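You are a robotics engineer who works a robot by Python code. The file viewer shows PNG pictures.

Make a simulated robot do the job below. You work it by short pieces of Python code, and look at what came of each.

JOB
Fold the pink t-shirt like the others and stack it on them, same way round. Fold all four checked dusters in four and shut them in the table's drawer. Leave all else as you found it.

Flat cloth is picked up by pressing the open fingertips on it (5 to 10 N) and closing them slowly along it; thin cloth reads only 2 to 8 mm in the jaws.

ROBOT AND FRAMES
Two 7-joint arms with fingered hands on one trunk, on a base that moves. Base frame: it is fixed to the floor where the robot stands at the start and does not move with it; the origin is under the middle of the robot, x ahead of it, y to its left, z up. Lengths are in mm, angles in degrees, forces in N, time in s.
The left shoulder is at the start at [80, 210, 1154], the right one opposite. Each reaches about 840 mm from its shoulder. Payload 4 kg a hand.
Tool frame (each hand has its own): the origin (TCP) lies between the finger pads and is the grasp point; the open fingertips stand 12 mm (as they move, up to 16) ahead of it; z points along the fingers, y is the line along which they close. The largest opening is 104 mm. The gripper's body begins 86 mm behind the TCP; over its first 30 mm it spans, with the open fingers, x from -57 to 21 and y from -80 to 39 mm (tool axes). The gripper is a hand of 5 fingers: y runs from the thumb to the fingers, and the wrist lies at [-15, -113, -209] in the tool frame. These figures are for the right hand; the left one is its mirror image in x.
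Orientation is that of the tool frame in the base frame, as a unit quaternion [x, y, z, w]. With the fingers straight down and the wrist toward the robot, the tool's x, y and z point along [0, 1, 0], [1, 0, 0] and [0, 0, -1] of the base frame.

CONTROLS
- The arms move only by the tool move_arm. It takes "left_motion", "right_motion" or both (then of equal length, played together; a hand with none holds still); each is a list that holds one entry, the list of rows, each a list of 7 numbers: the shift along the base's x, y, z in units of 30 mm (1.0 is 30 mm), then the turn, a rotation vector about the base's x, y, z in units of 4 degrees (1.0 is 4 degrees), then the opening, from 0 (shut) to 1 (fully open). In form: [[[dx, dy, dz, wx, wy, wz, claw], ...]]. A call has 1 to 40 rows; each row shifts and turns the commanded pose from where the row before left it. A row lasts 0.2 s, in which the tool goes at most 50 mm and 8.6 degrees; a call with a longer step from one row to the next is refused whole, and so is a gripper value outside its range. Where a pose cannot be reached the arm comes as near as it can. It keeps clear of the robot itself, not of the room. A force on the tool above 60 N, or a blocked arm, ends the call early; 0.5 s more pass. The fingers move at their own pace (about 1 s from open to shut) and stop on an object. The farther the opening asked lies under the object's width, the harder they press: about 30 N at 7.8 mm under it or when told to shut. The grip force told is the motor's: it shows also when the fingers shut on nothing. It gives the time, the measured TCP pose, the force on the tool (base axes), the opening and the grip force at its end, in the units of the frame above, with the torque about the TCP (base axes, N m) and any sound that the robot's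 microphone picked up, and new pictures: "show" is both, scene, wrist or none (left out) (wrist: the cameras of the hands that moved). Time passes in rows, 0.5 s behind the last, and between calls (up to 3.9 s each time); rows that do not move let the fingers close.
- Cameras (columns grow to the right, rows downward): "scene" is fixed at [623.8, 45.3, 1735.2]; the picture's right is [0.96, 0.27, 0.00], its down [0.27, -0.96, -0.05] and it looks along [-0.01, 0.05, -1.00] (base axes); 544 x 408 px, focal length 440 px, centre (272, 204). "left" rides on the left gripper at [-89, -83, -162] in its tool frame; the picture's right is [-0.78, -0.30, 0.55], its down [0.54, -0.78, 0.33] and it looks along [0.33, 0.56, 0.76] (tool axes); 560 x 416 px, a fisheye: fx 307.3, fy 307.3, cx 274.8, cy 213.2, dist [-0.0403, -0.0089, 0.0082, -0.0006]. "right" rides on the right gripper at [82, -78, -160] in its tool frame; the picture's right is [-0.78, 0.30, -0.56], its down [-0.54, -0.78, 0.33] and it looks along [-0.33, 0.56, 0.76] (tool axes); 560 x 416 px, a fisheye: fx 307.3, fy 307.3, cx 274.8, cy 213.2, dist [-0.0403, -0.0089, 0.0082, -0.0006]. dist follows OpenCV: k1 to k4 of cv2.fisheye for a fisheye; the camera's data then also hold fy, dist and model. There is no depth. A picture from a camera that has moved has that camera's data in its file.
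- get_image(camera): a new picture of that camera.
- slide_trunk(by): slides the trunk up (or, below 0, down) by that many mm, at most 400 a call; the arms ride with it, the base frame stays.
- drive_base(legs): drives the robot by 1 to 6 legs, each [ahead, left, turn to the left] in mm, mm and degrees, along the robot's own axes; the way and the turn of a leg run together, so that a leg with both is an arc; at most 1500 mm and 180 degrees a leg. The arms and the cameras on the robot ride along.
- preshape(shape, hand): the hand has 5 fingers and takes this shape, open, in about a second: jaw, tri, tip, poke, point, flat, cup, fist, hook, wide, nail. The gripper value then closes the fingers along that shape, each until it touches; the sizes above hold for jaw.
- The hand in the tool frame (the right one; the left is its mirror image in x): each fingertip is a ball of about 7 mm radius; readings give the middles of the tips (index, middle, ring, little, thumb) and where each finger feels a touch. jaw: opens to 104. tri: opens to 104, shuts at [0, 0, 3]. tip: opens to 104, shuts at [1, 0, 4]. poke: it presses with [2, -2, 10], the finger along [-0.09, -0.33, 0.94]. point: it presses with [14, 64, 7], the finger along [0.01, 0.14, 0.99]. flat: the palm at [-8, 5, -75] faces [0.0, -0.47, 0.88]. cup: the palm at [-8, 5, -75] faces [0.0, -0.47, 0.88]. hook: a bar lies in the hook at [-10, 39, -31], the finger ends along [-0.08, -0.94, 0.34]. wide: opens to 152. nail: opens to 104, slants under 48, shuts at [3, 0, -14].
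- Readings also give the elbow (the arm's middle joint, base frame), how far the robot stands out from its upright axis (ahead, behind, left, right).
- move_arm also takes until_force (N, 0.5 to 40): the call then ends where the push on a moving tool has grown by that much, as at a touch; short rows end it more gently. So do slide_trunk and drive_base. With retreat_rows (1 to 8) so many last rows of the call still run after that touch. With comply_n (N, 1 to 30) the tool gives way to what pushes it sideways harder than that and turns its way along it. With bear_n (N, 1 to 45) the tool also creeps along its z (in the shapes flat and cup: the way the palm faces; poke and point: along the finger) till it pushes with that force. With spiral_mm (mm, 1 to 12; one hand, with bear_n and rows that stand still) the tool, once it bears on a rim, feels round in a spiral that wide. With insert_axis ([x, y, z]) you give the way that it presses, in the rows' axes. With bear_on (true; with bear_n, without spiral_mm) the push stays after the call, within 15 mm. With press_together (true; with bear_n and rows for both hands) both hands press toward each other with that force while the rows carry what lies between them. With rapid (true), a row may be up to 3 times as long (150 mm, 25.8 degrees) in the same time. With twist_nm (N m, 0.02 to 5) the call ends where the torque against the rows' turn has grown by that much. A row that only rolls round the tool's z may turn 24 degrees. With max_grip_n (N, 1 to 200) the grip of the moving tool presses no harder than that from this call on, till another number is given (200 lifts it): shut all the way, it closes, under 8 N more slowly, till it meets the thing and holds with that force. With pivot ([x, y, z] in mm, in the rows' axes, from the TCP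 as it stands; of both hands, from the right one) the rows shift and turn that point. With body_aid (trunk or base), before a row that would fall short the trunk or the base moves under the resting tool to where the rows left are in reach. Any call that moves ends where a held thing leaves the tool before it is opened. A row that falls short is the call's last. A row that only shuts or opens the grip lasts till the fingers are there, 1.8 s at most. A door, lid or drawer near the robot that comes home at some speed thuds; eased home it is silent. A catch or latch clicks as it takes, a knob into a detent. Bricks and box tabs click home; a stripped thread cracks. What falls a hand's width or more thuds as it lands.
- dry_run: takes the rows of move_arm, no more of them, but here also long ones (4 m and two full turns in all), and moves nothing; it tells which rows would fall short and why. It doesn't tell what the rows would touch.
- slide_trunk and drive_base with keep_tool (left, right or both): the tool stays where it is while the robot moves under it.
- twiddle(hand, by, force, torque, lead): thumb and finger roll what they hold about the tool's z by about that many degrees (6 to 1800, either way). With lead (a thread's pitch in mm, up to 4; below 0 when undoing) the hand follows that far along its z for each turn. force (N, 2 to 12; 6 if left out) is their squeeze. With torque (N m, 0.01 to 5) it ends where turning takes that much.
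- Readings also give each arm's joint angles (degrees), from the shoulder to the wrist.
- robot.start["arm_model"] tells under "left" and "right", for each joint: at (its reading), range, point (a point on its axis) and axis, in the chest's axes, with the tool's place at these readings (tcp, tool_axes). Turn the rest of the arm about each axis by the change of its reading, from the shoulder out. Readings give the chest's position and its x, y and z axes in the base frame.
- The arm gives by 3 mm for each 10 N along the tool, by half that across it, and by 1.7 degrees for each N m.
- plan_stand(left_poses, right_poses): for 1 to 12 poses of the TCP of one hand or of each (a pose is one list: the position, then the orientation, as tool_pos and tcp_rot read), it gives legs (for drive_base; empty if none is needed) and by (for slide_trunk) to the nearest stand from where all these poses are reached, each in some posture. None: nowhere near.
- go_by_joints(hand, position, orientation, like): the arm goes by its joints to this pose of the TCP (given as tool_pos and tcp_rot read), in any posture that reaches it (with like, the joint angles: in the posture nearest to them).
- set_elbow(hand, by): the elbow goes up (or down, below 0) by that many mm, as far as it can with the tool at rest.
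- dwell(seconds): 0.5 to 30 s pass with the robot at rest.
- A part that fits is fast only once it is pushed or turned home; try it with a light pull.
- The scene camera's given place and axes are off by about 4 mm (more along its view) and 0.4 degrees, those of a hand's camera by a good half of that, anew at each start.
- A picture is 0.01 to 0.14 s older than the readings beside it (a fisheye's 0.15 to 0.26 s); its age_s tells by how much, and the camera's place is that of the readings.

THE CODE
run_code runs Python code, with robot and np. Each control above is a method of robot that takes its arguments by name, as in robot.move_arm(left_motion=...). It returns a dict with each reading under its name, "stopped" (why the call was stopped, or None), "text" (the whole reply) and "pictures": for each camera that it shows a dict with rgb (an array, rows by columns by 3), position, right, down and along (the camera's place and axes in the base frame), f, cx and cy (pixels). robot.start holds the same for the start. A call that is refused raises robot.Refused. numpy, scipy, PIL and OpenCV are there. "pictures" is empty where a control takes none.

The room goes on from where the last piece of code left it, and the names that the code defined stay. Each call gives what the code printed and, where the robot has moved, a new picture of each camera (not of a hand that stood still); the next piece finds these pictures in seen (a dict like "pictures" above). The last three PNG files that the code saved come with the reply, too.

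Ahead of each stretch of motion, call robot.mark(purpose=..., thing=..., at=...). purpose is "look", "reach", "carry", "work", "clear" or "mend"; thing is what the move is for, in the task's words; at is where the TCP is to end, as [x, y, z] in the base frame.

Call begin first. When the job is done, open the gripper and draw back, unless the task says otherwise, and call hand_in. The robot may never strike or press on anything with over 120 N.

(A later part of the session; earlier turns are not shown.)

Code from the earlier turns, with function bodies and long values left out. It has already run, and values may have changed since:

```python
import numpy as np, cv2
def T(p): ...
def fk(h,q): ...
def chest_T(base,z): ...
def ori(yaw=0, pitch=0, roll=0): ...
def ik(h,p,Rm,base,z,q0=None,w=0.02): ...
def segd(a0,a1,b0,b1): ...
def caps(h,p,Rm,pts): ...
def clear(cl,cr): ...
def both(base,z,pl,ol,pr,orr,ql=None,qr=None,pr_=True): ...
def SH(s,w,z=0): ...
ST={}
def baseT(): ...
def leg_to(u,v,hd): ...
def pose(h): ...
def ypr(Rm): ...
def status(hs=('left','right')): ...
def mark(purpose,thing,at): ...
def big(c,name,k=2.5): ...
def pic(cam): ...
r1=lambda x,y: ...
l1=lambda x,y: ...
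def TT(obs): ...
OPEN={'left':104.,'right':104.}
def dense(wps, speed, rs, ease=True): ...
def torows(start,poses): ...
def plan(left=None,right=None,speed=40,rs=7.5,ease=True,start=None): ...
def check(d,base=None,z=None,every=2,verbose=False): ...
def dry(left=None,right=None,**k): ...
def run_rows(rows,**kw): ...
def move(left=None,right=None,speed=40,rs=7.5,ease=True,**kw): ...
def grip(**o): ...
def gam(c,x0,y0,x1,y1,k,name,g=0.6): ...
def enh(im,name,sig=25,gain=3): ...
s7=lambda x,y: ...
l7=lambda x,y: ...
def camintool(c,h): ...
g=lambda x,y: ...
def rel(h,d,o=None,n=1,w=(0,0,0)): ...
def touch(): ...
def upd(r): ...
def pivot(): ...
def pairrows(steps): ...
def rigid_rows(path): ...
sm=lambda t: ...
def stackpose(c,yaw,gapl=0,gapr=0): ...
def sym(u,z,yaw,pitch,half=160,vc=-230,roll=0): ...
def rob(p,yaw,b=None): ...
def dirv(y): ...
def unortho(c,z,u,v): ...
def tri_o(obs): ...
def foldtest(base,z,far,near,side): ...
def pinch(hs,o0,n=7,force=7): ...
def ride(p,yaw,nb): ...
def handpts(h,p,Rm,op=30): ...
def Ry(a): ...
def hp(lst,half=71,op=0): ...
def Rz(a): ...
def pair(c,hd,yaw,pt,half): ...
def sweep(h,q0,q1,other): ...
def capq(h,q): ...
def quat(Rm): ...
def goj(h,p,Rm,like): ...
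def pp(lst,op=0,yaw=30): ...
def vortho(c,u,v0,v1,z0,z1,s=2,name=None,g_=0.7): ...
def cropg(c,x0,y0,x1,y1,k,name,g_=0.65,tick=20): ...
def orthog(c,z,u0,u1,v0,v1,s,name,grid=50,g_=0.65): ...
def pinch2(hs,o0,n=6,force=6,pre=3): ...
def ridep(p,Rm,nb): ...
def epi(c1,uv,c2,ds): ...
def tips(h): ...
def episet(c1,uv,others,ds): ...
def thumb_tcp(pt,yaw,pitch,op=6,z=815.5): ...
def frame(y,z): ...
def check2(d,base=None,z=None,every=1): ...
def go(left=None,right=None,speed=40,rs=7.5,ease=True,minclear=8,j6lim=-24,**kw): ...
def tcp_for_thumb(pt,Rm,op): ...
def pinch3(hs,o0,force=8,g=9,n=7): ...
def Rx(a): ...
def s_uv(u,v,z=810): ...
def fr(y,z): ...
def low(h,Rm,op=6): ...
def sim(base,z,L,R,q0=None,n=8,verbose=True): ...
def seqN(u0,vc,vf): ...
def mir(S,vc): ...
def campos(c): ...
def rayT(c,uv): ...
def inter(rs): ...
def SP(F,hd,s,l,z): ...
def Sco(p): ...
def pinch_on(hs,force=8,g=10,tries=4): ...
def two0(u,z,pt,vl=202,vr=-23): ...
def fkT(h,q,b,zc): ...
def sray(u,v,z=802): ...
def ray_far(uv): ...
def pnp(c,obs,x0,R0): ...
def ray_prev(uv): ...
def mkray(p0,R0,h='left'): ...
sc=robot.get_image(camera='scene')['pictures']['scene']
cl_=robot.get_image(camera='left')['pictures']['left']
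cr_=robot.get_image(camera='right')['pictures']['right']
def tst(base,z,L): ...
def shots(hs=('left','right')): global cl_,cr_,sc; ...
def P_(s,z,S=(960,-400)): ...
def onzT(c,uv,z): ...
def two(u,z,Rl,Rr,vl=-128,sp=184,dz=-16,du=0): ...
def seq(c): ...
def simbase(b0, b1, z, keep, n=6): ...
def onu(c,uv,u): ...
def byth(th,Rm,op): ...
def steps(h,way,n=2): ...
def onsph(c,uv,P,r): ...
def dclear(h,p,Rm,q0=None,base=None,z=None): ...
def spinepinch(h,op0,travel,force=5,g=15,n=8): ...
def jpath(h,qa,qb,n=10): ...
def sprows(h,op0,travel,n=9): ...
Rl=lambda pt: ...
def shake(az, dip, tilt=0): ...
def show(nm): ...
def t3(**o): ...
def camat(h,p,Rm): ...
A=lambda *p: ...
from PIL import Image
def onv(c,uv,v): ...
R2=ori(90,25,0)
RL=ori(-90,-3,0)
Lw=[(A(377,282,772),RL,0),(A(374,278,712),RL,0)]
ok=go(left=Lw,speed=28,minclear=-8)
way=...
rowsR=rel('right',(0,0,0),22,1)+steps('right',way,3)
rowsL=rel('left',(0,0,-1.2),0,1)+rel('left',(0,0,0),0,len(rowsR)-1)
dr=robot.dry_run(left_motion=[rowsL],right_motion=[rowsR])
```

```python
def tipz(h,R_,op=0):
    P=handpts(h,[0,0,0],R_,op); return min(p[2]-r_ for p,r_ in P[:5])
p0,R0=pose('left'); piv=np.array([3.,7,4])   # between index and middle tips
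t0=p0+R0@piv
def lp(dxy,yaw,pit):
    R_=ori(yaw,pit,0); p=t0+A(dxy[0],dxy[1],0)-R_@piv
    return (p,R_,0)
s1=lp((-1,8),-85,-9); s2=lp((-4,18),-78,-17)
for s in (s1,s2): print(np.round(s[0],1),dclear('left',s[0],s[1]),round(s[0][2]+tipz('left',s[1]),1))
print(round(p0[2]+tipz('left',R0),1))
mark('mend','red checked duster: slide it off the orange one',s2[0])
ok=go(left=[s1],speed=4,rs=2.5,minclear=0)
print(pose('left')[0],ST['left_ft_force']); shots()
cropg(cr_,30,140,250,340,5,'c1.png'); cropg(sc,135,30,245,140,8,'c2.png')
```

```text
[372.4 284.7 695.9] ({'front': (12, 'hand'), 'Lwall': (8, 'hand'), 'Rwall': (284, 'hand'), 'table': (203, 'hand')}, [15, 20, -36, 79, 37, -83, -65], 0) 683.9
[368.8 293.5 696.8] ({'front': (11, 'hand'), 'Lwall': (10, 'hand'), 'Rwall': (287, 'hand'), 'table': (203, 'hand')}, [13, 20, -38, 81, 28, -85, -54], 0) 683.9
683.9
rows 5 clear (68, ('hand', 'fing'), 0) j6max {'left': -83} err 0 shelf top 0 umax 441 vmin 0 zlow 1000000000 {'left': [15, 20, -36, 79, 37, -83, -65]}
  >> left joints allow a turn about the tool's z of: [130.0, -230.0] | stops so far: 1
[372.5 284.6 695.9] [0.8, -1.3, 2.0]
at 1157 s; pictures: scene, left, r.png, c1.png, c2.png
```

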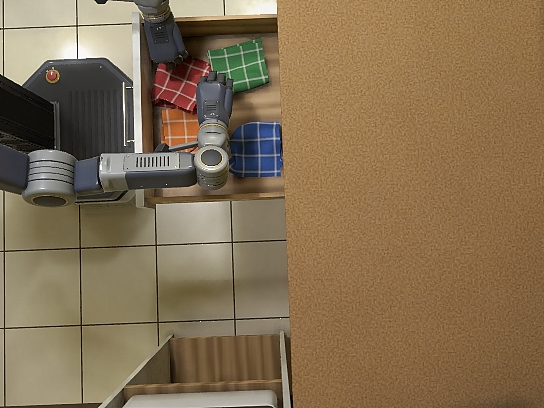

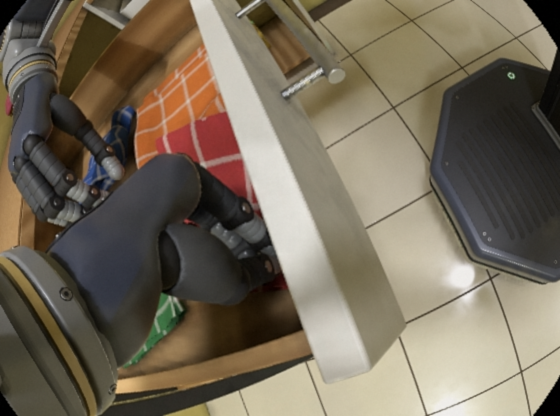

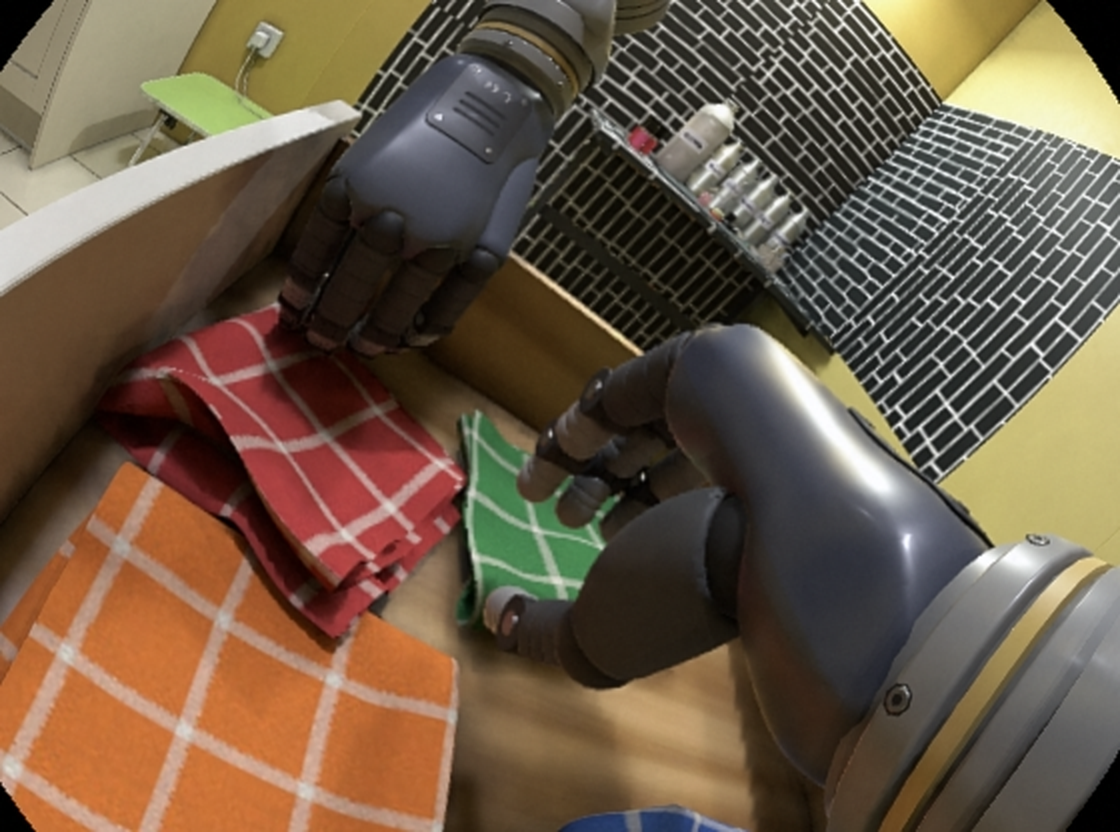

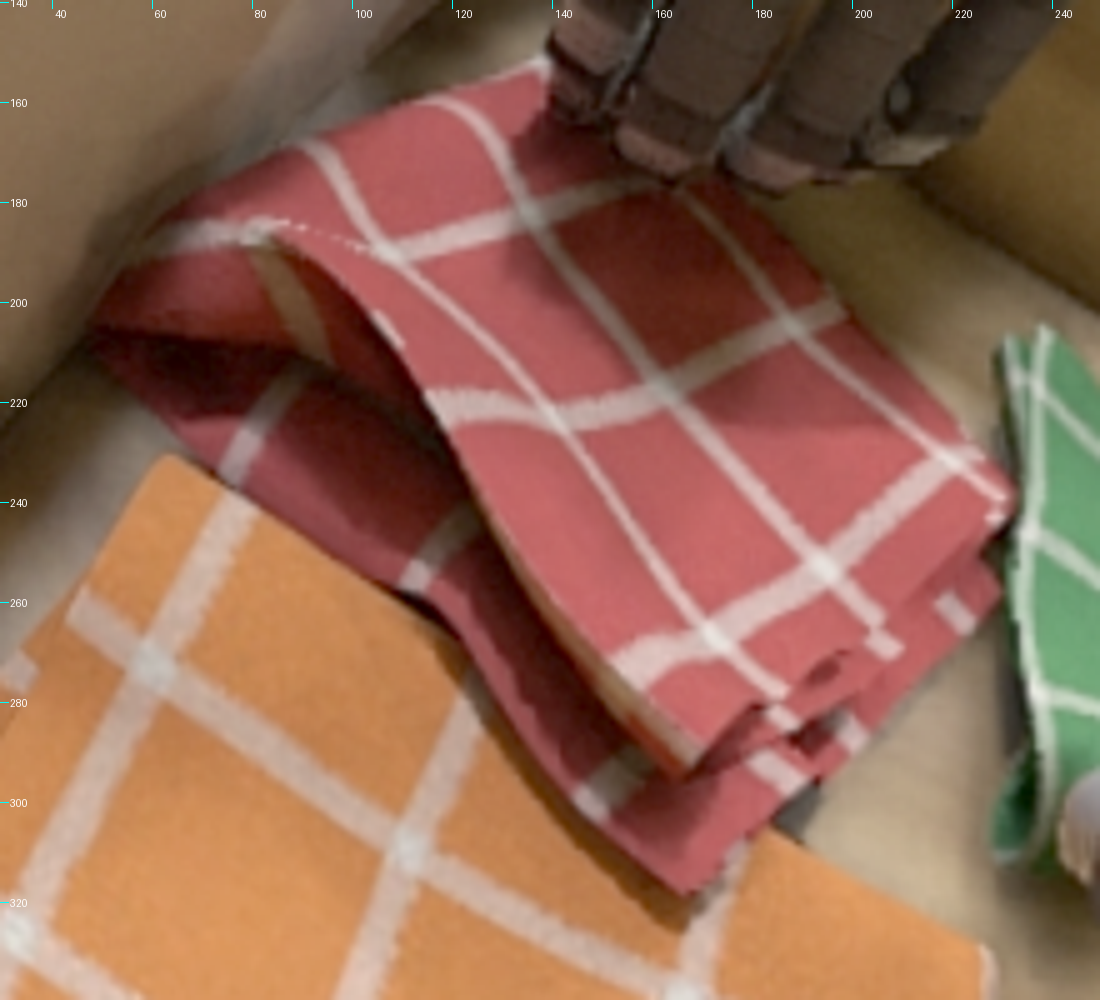

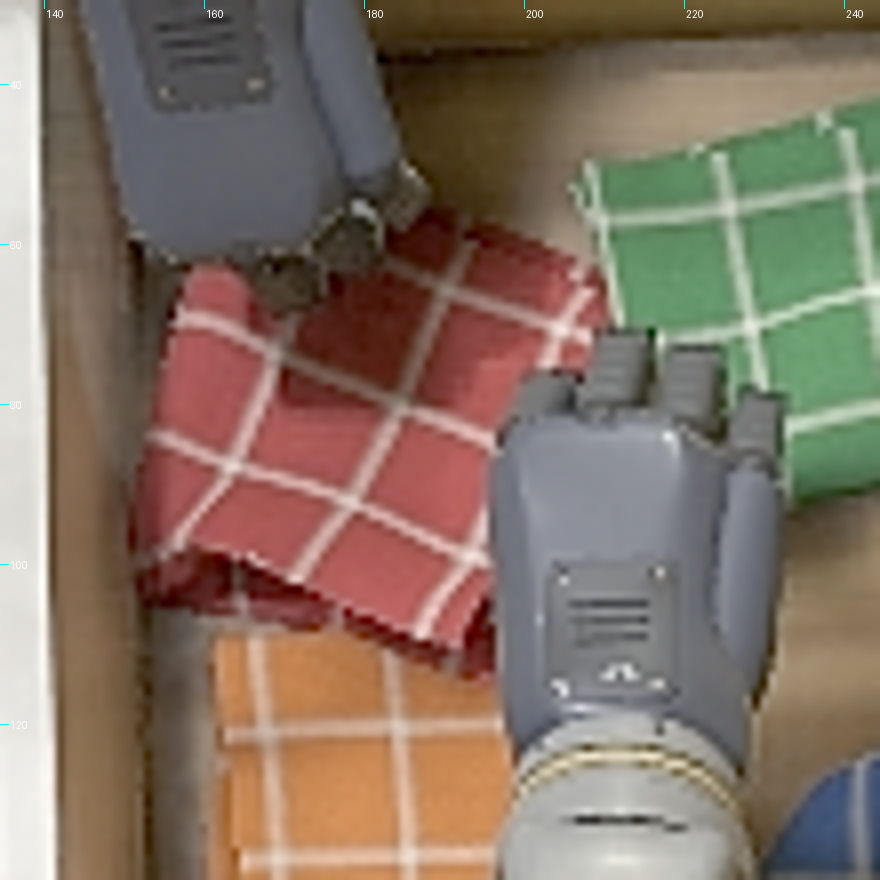

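```python
RP=ori(86,3,0)
pl=pose('left')[0]
Lw=[(pl+A(3,-2,45),ori(-85,-9,0),0),(A(385,295,800),ori(-82,-4,0),10),(A(430,400,905),ori(-66,8,0),24),(A(480,499,985),ori(-48,20,0),30)]
Rw=[(A(478,168,750),ori(90,23,0),26),(A(462,176,755),ori(88,16,0),20),(A(440,189,742),ori(87,6,0),14),(A(435,192,716),RP,14)]
print(dclear('right',A(435,192,696),RP),dclear('right',A(441,220,696),ori(94,3,0)))
mark('mend','red checked duster: press it flat and slide it off the orange one',(435,192,696))
ok=go(left=Lw,right=Rw,speed=32)
if ok:
    r=upd(robot.move_arm(right_motion=[rel('right',(0,0,-25),14,9)],until_force=5))
    print(r['stopped'],pose('right')[0],ST['right_ft_force']); shots()
    cropg(cr_,130,170,380,400,4,'c1.png'); cropg(sc,135,30,245,140,8,'c2.png'); cropg(cl_,430,120,550,250,7,'c3.png')
```

```text
({'front': (60, 'cam'), 'Lwall': (92, 'hand'), 'Rwall': (110, 'fore'), 'table': (141, 'hand')}, [13, 30, -33, 62, 54, -75, -75], 0) ({'front': (65, 'cam'), 'Lwall': (62, 'hand'), 'Rwall': (122, 'fore'), 'table': (129, 'wrist')}, [7, 36, -35, 53, 59, -75, -81], 0)
rows 14 clear (53, ('hand', 'hand'), 2) j6max {'left': -86, 'right': -77} err 0 shelf top 0 umax 548 vmin -101 zlow 1000000000 {'left': [35, 44, -7, 87, 62, -100, -48], 'right': [14, 30, -35, 65, 55, -77, -73]}
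  >> left joints allow a turn about the tool's z of: [140.0, -110.0] | right joints allow a turn about the tool's z of: [230.0, -110.0] | stops so far: 1
stopped in row 9 (right hand): the force on the tool changed by as much as was asked; the commanded pose now lies on the row's line, as far along as the tool got [434.8 192.9 697.9] [-1.2, -2.0, 0.2]
at 1163 s; pictures: scene, right, left, c1.png, c2.png, c3.png
```

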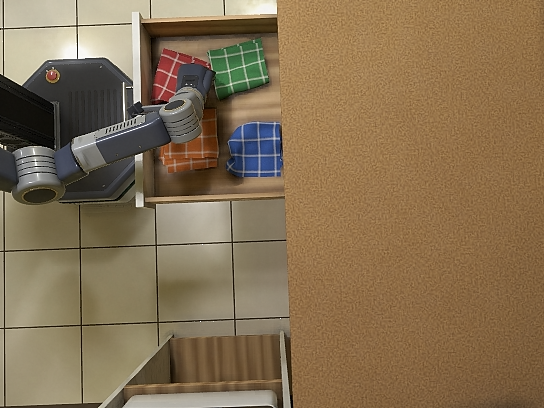

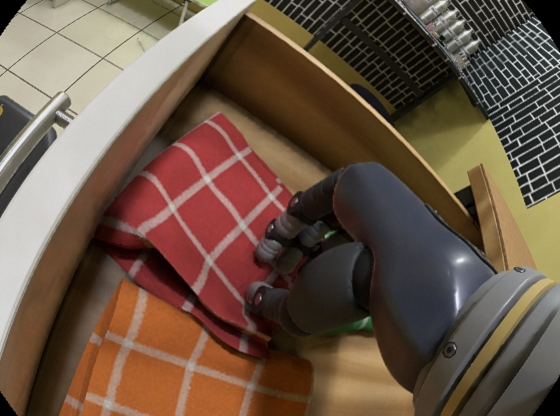

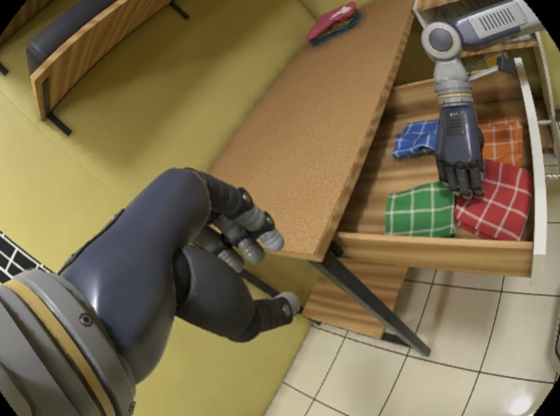

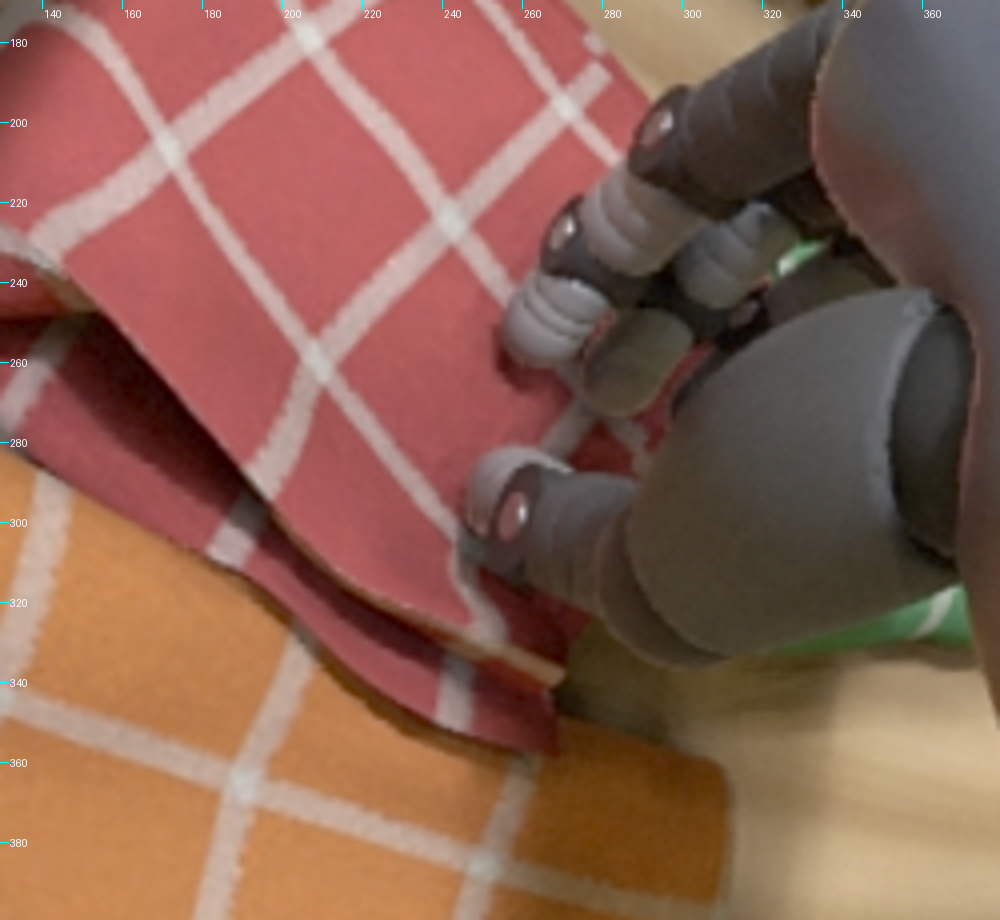

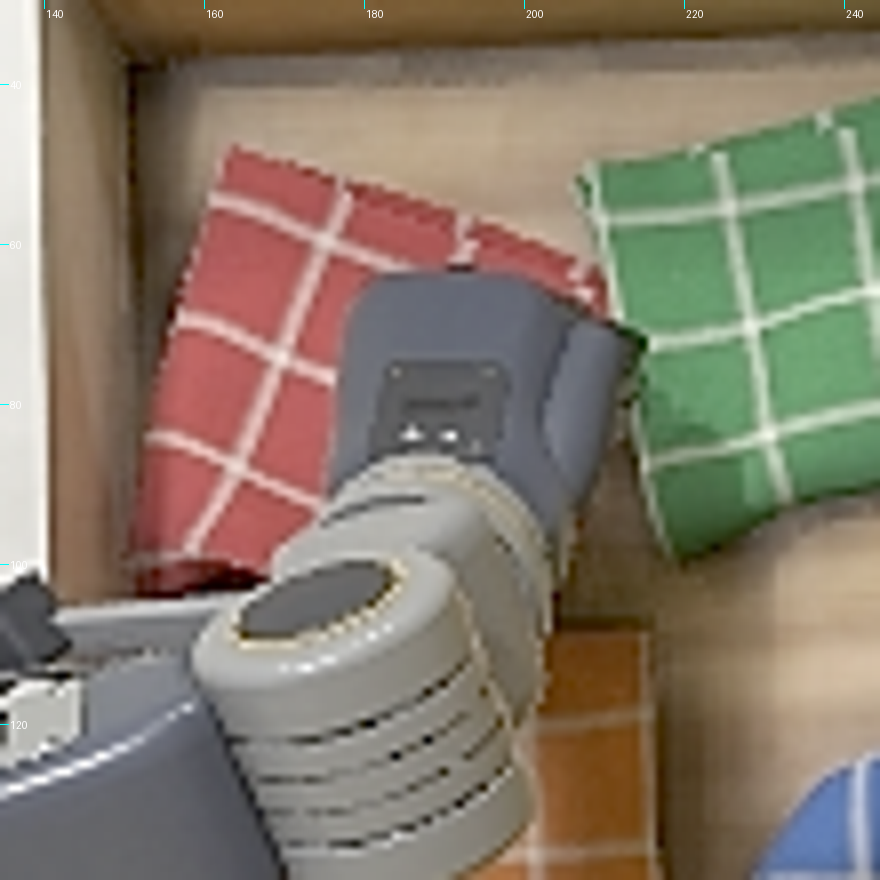

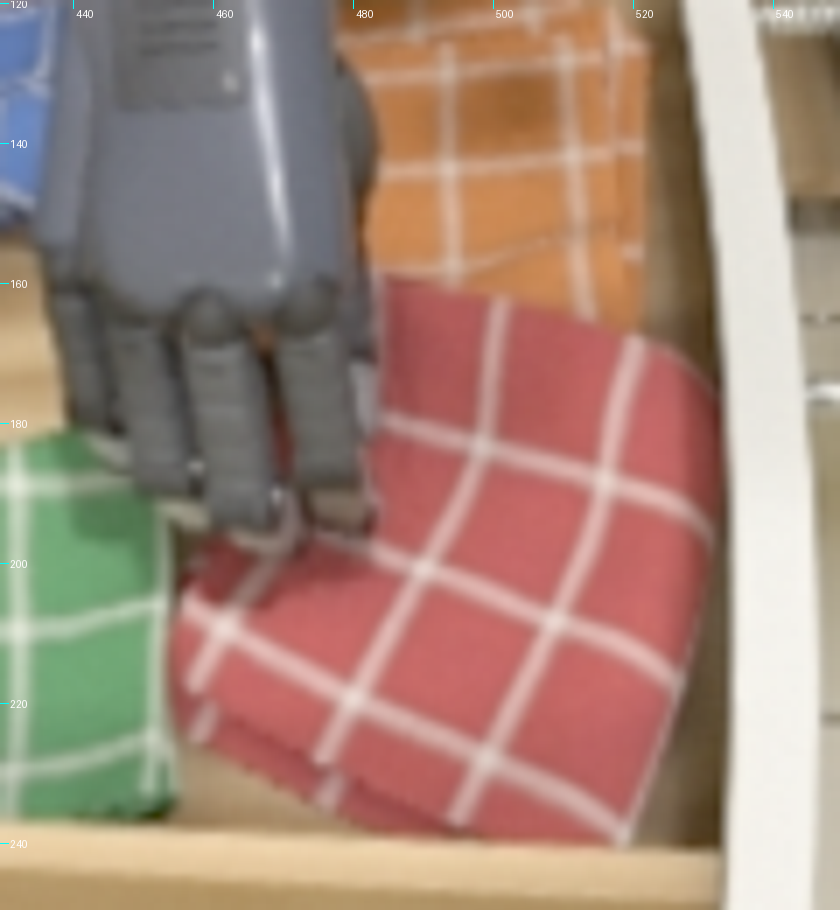

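```python
p0=pose('right')[0]
way=[(p0+A(0,1,-1.3),ori(86,1,0),14),(p0+A(2,14,-1.6),ori(92,1,0),14),(p0+A(4,28,-1.6),ori(98,1,0),14)]
mark('mend','red checked duster: slide it off the orange one',way[-1][0])
ok=go(right=way,speed=5,rs=2.5)
print(pose('right')[0],ST['right_ft_force']); shots()
cropg(cr_,70,110,370,400,3,'c1.png'); cropg(sc,135,30,245,140,8,'c2.png'); cropg(cl_,430,120,550,250,7,'c3.png')
```

```text
rows 8 clear (283, ('fing', 'hand'), 7) j6max {'right': -75} err 0 shelf top 0 umax 522 vmin -90 zlow 1000000000 {'right': [7, 38, -37, 52, 60, -77, -82]}
  >> right joints allow a turn about the tool's z of: [210.0, -50.0] | stops so far: 1
[439.2 220.6 696.9] [0.7, -1.6, 4.2]
at 1165 s; pictures: scene, right, c1.png, c2.png, c3.png
```

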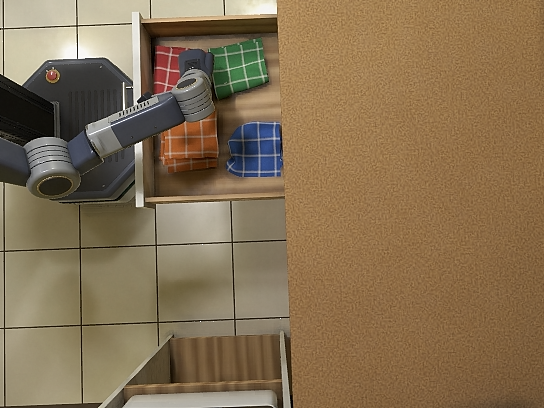

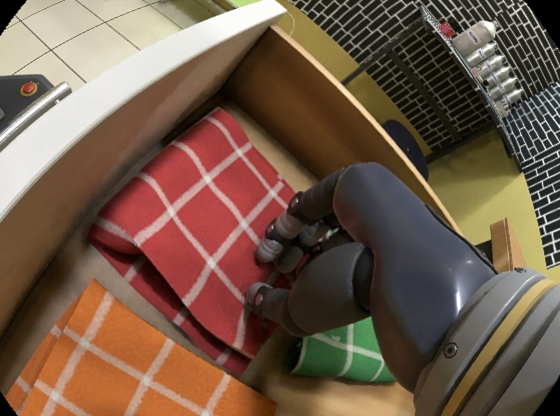

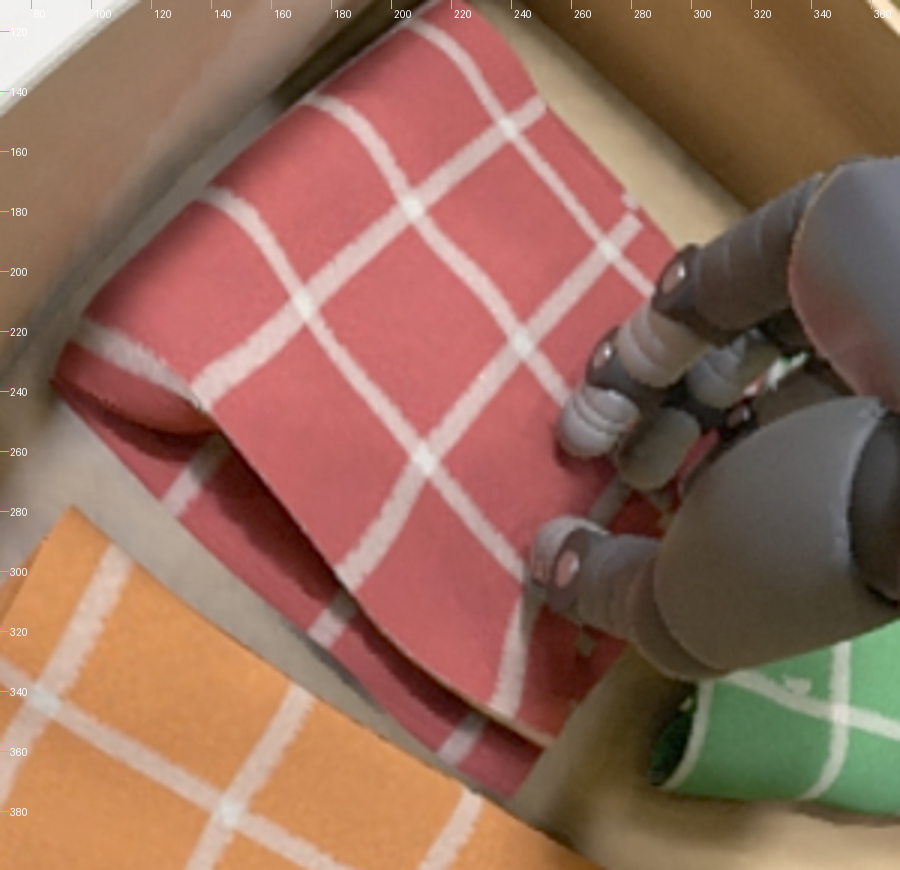

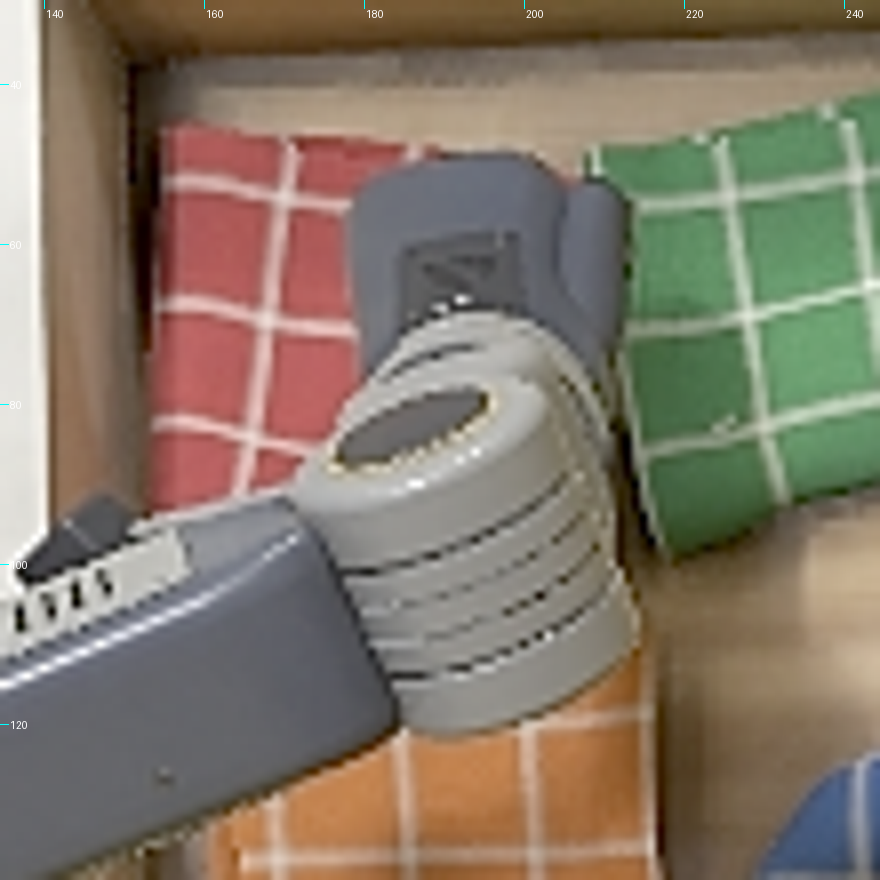

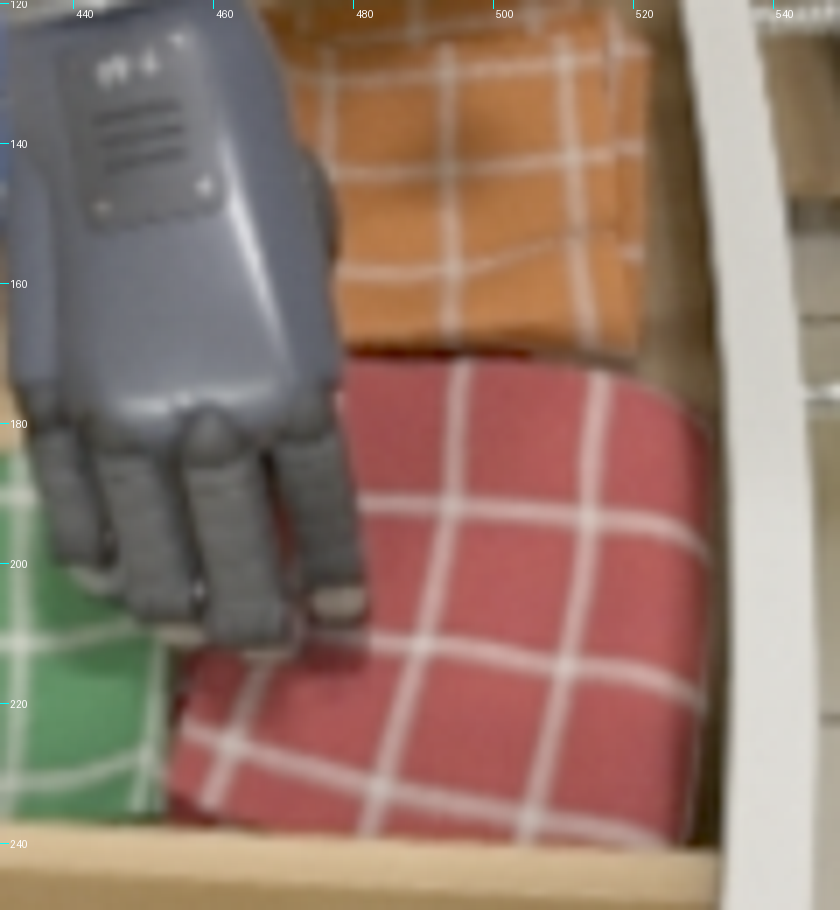

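```python
p0=pose('right')[0]
way=[(p0+A(0,0,22),ori(98,1,0),14),(A(420,205,755),ori(92,6,0),14),(A(392,185,765),ori(86,10,0),14)]
mark('clear','red checked duster',way[-1][0])
ok=go(right=way,speed=22)
print(pose('right')[0]); shots()
cropg(cr_,150,160,380,380,4,'c1.png'); cropg(sc,135,30,245,140,8,'c2.png'); cropg(cl_,430,120,550,250,7,'c3.png')
```

```text
rows 6 clear (266, ('fing', 'hand'), 2) j6max {'right': -78} err 0 shelf top 0 umax 521 vmin -94 zlow 1000000000 {'right': [22, 22, -33, 82, 57, -86, -71]}
  >> right joints allow a turn about the tool's z of: [160.0, -140.0] | stops so far: 1
[392.1 184.8 764.5]
at 1167 s; pictures: scene, right, c1.png, c2.png, c3.png
```

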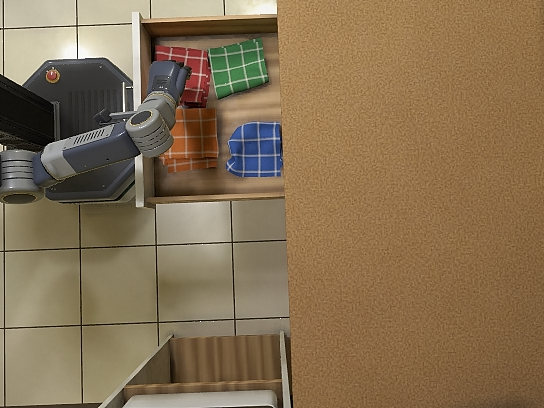

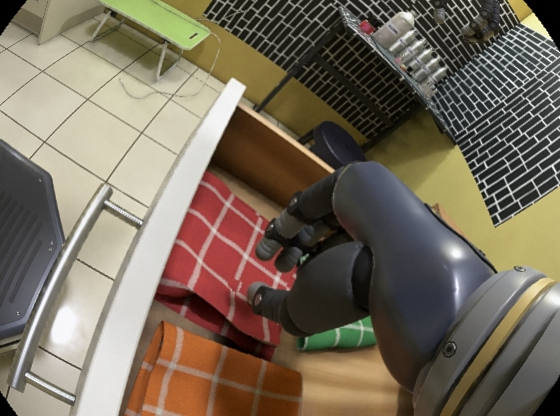

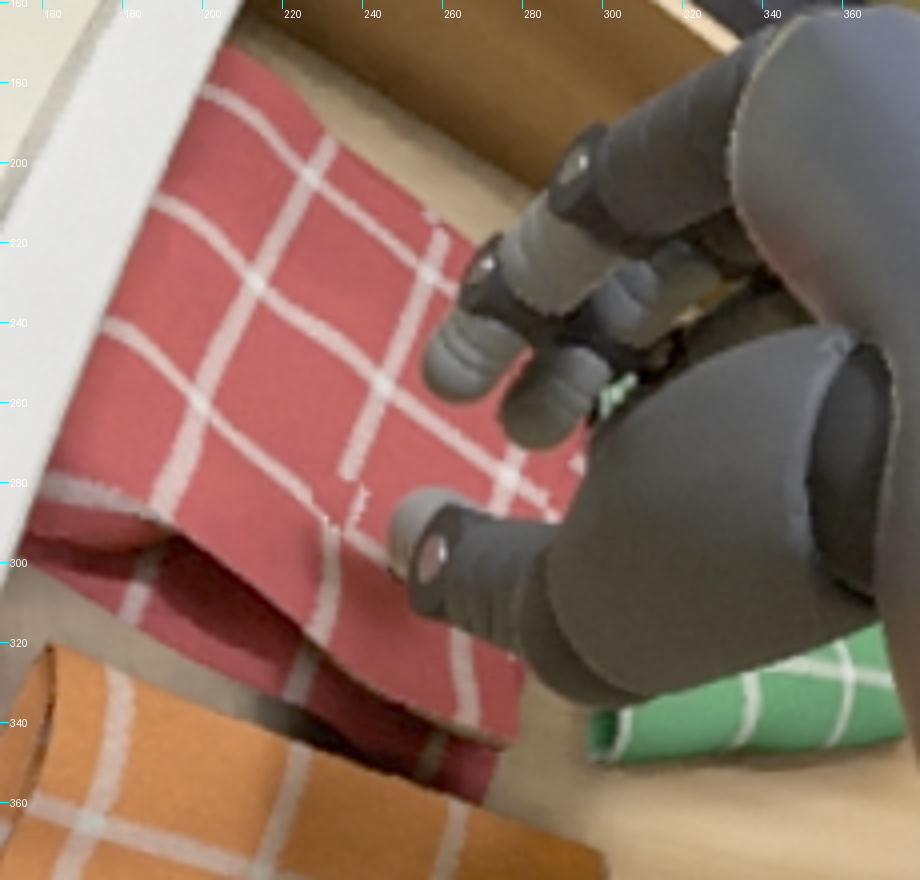

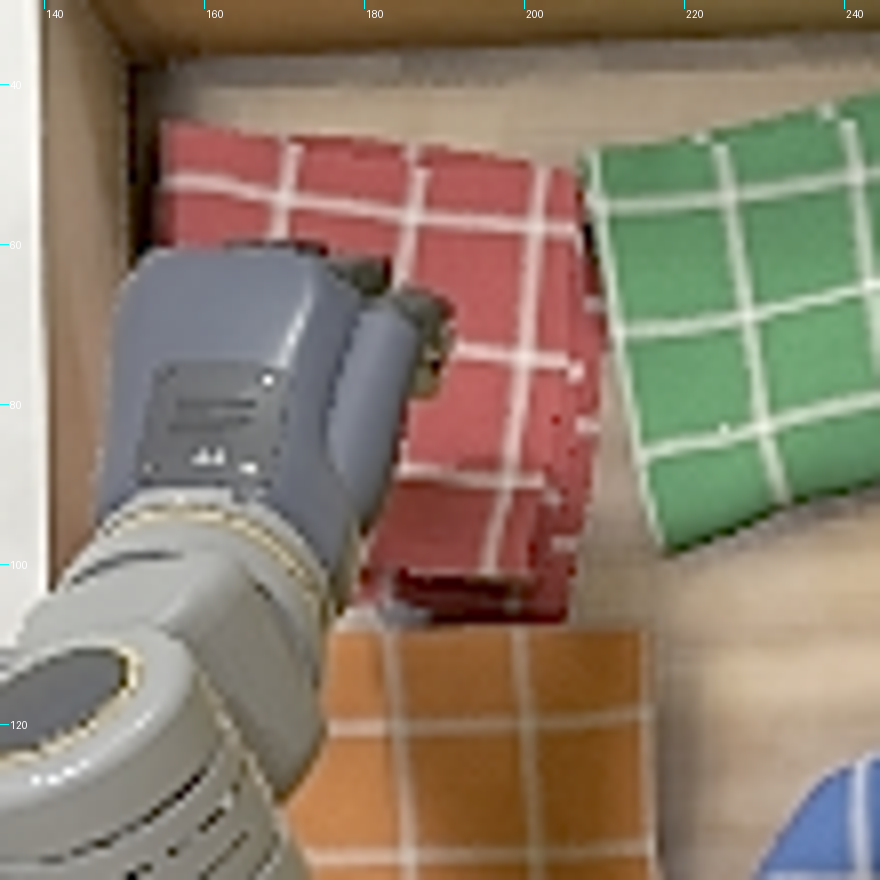

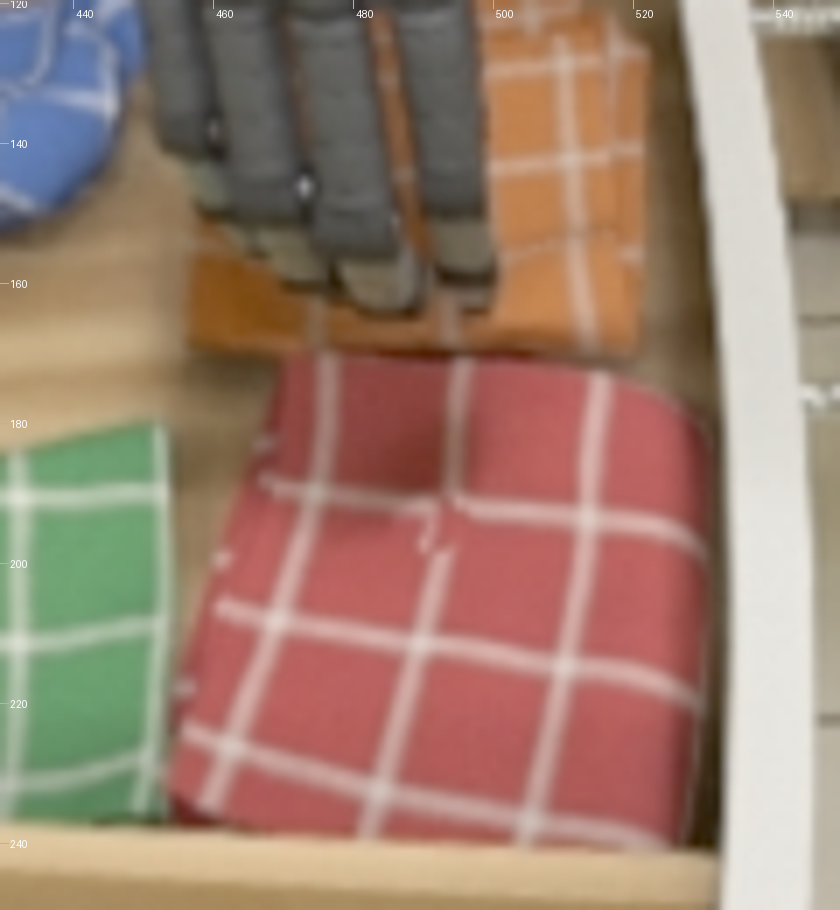

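```python
print('s1 edge',t3(r=(190,288),l=(515.5,173)))
print('s2 edge',t3(r=(228,319),l=(495.5,171)))
print('s3 edge',t3(r=(267,341),l=(476.5,170.5),s=(195.5,101)))
print('corner',t3(r=(279,343),l=(470,170),s=(201,101.5)))
print('x11',t3(r=(199.5,261),l=(513.5,193)))
print('x12',t3(r=(213.5,231),l=(510.5,215)))
print('x22',t3(r=(245,255.5),l=(490,211.5)))
print('x32',t3(r=(276.5,279),l=(469.5,208.5),s=(200,74.5)))
```

```text
s1 edge (array([360.7, 176.7, 709. ]), [0.7, 0.7])
s2 edge (array([399. , 167.7, 705.1]), [0.3, 0.3])
s3 edge (array([437.6, 161.6, 702.8]), [1.4, 0.6, 1.6])
corner (array([450.1, 161.3, 703.7]), [3.0, 0.4, 3.1])
x11 (array([365.3, 208.2, 696.3]), [0.5, 0.5])
x12 (array([370.3, 246.5, 690. ]), [0.9, 0.9])
x22 (array([407.9, 239.8, 689.2]), [0.3, 0.3])
x32 (array([447.3, 231.7, 687. ]), [1.8, 0.8, 2.1])
at 1167 s; pictures: none, as the robot has not moved
```

```python
cropg(sc,215,110,295,190,12,'c1.png'); cropg(cl_,380,105,470,175,11,'c2.png'); cropg(cr_,40,300,400,416,3,'c3.png')
```

```text
at 1167 s; pictures: c1.png, c2.png, c3.png
```

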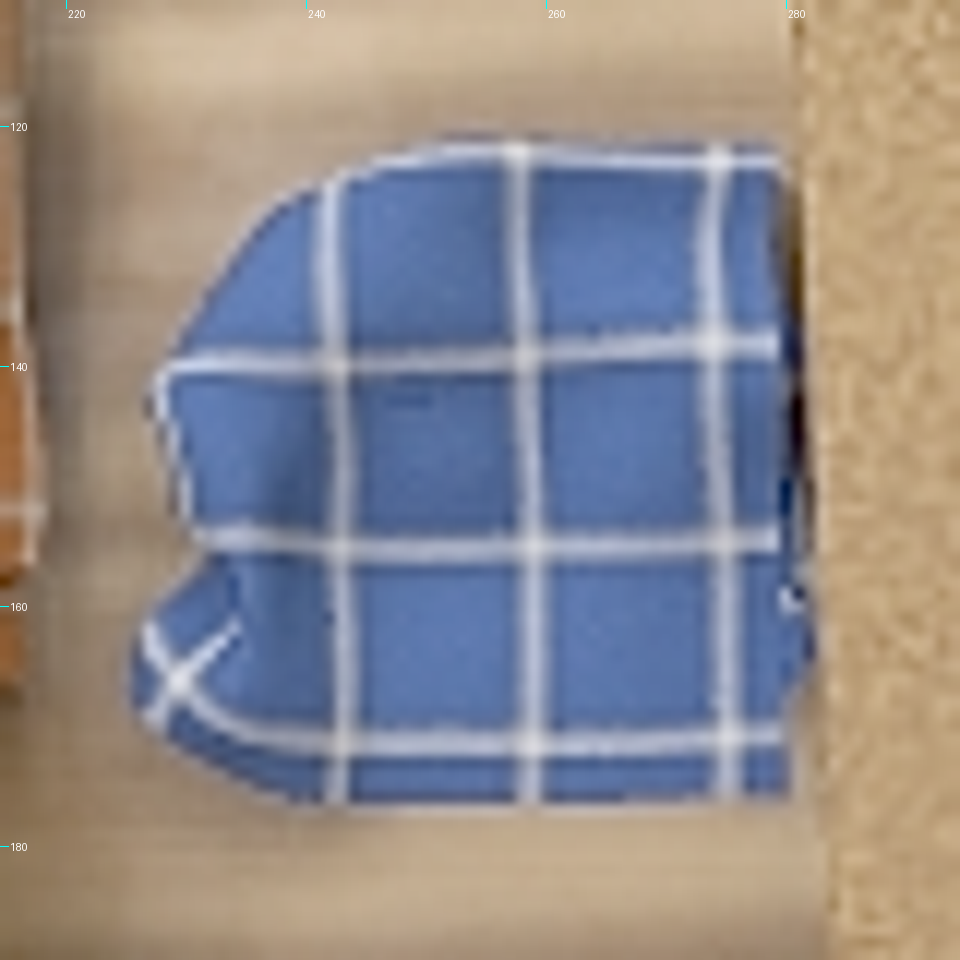

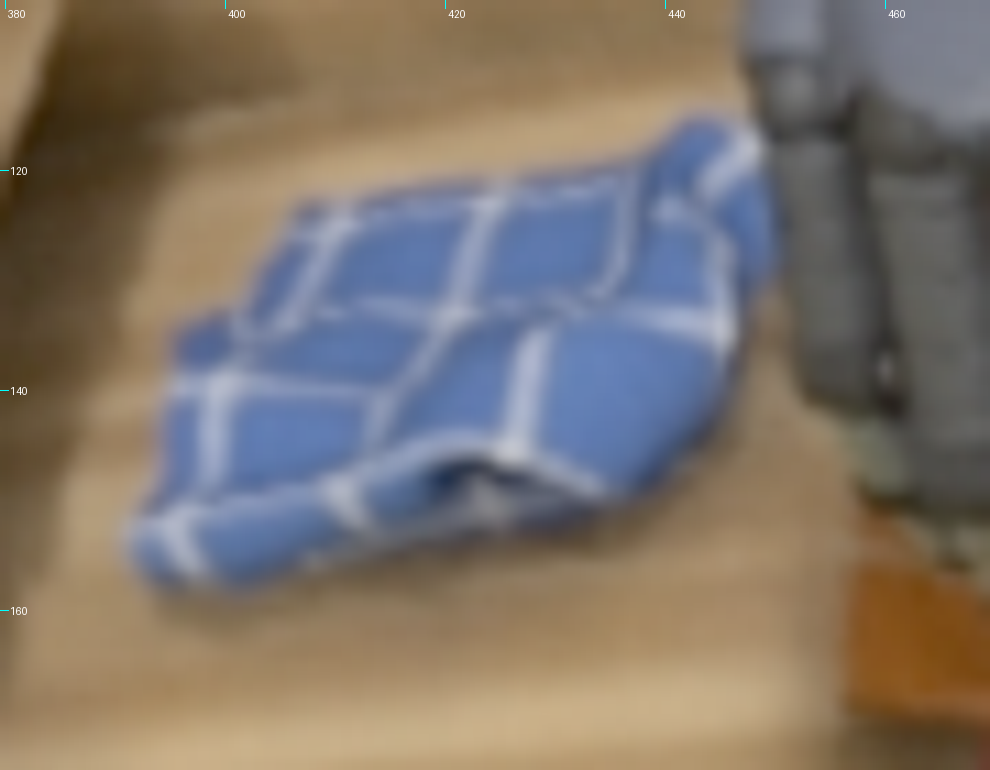

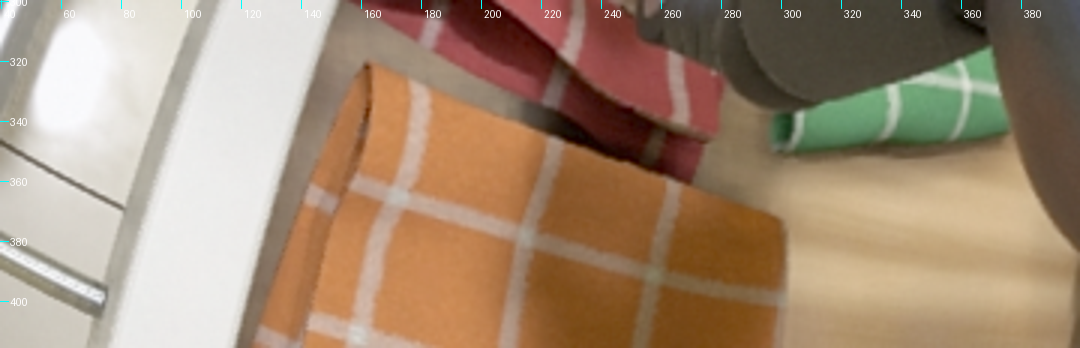

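```python
RH=ori(0,24,0); B=baseT(); zc=ST['chest position'][2]
qn=np.array(ST['right_joint angles'],float)
pA=A(378,172,840); RA=ori(72,14,0)
q=qn.copy()
for i in range(5): q,e1,e2,pts=ik('right',pA,RA,B,zc,q)
qA=q.copy(); print('qA',np.round(qA),e1)
ap=-RH[:,2]
pH=A(281,165,712)
for pB in (A(285,165,830),pH+ap*45+A(0,0,35),pH+ap*45):
    q=np.array([-25,-25,-21,125,-53,-58,52.])
    for i in range(5): q,e1,e2,pts=ik('right',pB,RH,B,zc,q)
    print('target',np.round(pB),np.round(q),round(e1,1),np.round(pts[3]))
    jpath('right',qA,q,8)
print([ (j['range']) for j in robot.start['arm_model']['right']['joints']] if 'joints' in robot.start['arm_model']['right'] else robot.start['arm_model']['right'].keys())
```

```text
qA [ 26.  16. -30. 101.  53. -88. -54.] 8.480166062773804e-12
target [285. 165. 830.] [-26. -27. -25. 125. -58. -60.  56.] 0.0 [-105.  -60.  900.]
0.0 [378. 172. 840.] [ 83. -23. 868.] {'drawer': (44, 'fing'), 'table': (210, 'hand')}
0.1 [362. 186. 811.] [ 61.  -7. 863.] {'drawer': (14, 'fing'), 'table': (214, 'hand')}
0.2 [345. 194. 788.] [ 36.   3. 860.] {'drawer': (-9, 'fing'), 'table': (226, 'hand')}
0.4 [329. 196. 773.] [  9.   8. 860.] {'drawer': (-24, 'fing'), 'table': (241, 'hand')}
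0.5 [315. 192. 766.] [-19.   5. 863.] {'drawer': (-28, 'fing'), 'table': (258, 'hand')}
0.6 [304. 185. 767.] [-45.  -3. 869.] {'drawer': (-22, 'fing'), 'table': (274, 'hand')}
0.8 [296. 177. 779.] [-69. -17. 877.] {'drawer': (-9, 'fing'), 'table': (291, 'hand')}
0.9 [290. 169. 800.] [-89. -36. 887.] {'drawer': (11, 'fing'), 'table': (307, 'hand')}
1.0 [285. 165. 830.] [-105.  -60.  900.] {'drawer': (40, 'fing'), 'table': (323, 'fing')}
target [263. 165. 788.] [-28. -32. -24. 119. -67. -55.  68.] 0.0 [-124.  -76.  916.]
0.0 [378. 172. 840.] [ 83. -23. 868.] {'drawer': (44, 'fing'), 'table': (210, 'hand')}
0.1 [360. 186. 803.] [ 58.  -6. 862.] {'drawer': (6, 'fing'), 'table': (213, 'hand')}
0.2 [340. 193. 772.] [ 29.   5. 860.] {'drawer': (-25, 'fing'), 'table': (227, 'hand')}
0.4 [321. 193. 749.] [ -2.   8. 861.] {'drawer': (-28, 'fing'), 'table': (247, 'hand')}
0.5 [304. 187. 736.] [-32.   4. 865.] {'drawer': (-28, 'fing'), 'table': (267, 'hand')}
0.6 [290. 178. 734.] [-61.  -7. 873.] {'drawer': (-17, 'hand'), 'table': (287, 'hand')}
0.8 [280. 169. 742.] [-87. -24. 884.] {'drawer': (0, 'hand'), 'table': (306, 'hand')}
0.9 [272. 163. 761.] [-108.  -48.  899.] {'drawer': (13, 'fing'), 'table': (325, 'hand')}
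1.0 [263. 165. 788.] [-124.  -76.  916.] {'drawer': (26, 'fing'), 'table': (344, 'hand')}
target [263. 165. 753.] [-29. -32. -22. 113. -70. -52.  75.] 0.0 [-123.  -77.  915.]
0.0 [378. 172. 840.] [ 83. -23. 868.] {'drawer': (44, 'fing'), 'table': (210, 'hand')}
0.1 [362. 184. 798.] [ 58.  -5. 862.] {'drawer': (1, 'fing'), 'table': (210, 'hand')}
0.2 [343. 189. 763.] [ 29.   5. 860.] {'drawer': (-28, 'fing'), 'table': (223, 'hand')}
0.4 [325. 187. 735.] [ -2.   8. 861.] {'drawer': (-28, 'fing'), 'table': (242, 'hand')}
0.5 [308. 179. 718.] [-32.   4. 865.] {'drawer': (-37, 'hand'), 'table': (263, 'hand')}
0.6 [294. 169. 711.] [-61.  -7. 873.] {'drawer': (-39, 'hand'), 'table': (283, 'hand')}
0.8 [284. 161. 716.] [-87. -25. 884.] {'drawer': (-18, 'hand'), 'table': (303, 'hand')}
0.9 [275. 159. 731.] [-108.  -48.  898.] {'drawer': (6, 'hand'), 'table': (322, 'hand')}
1.0 [263. 165. 753.] [-123.  -77.  915.] {'drawer': (22, 'fing'), 'table': (344, 'hand')}
dict_keys(['at', 'range', 'point', 'axis', 'slides', 'tcp', 'tool_axes'])
at 1167 s; pictures: none, as the robot has not moved
```

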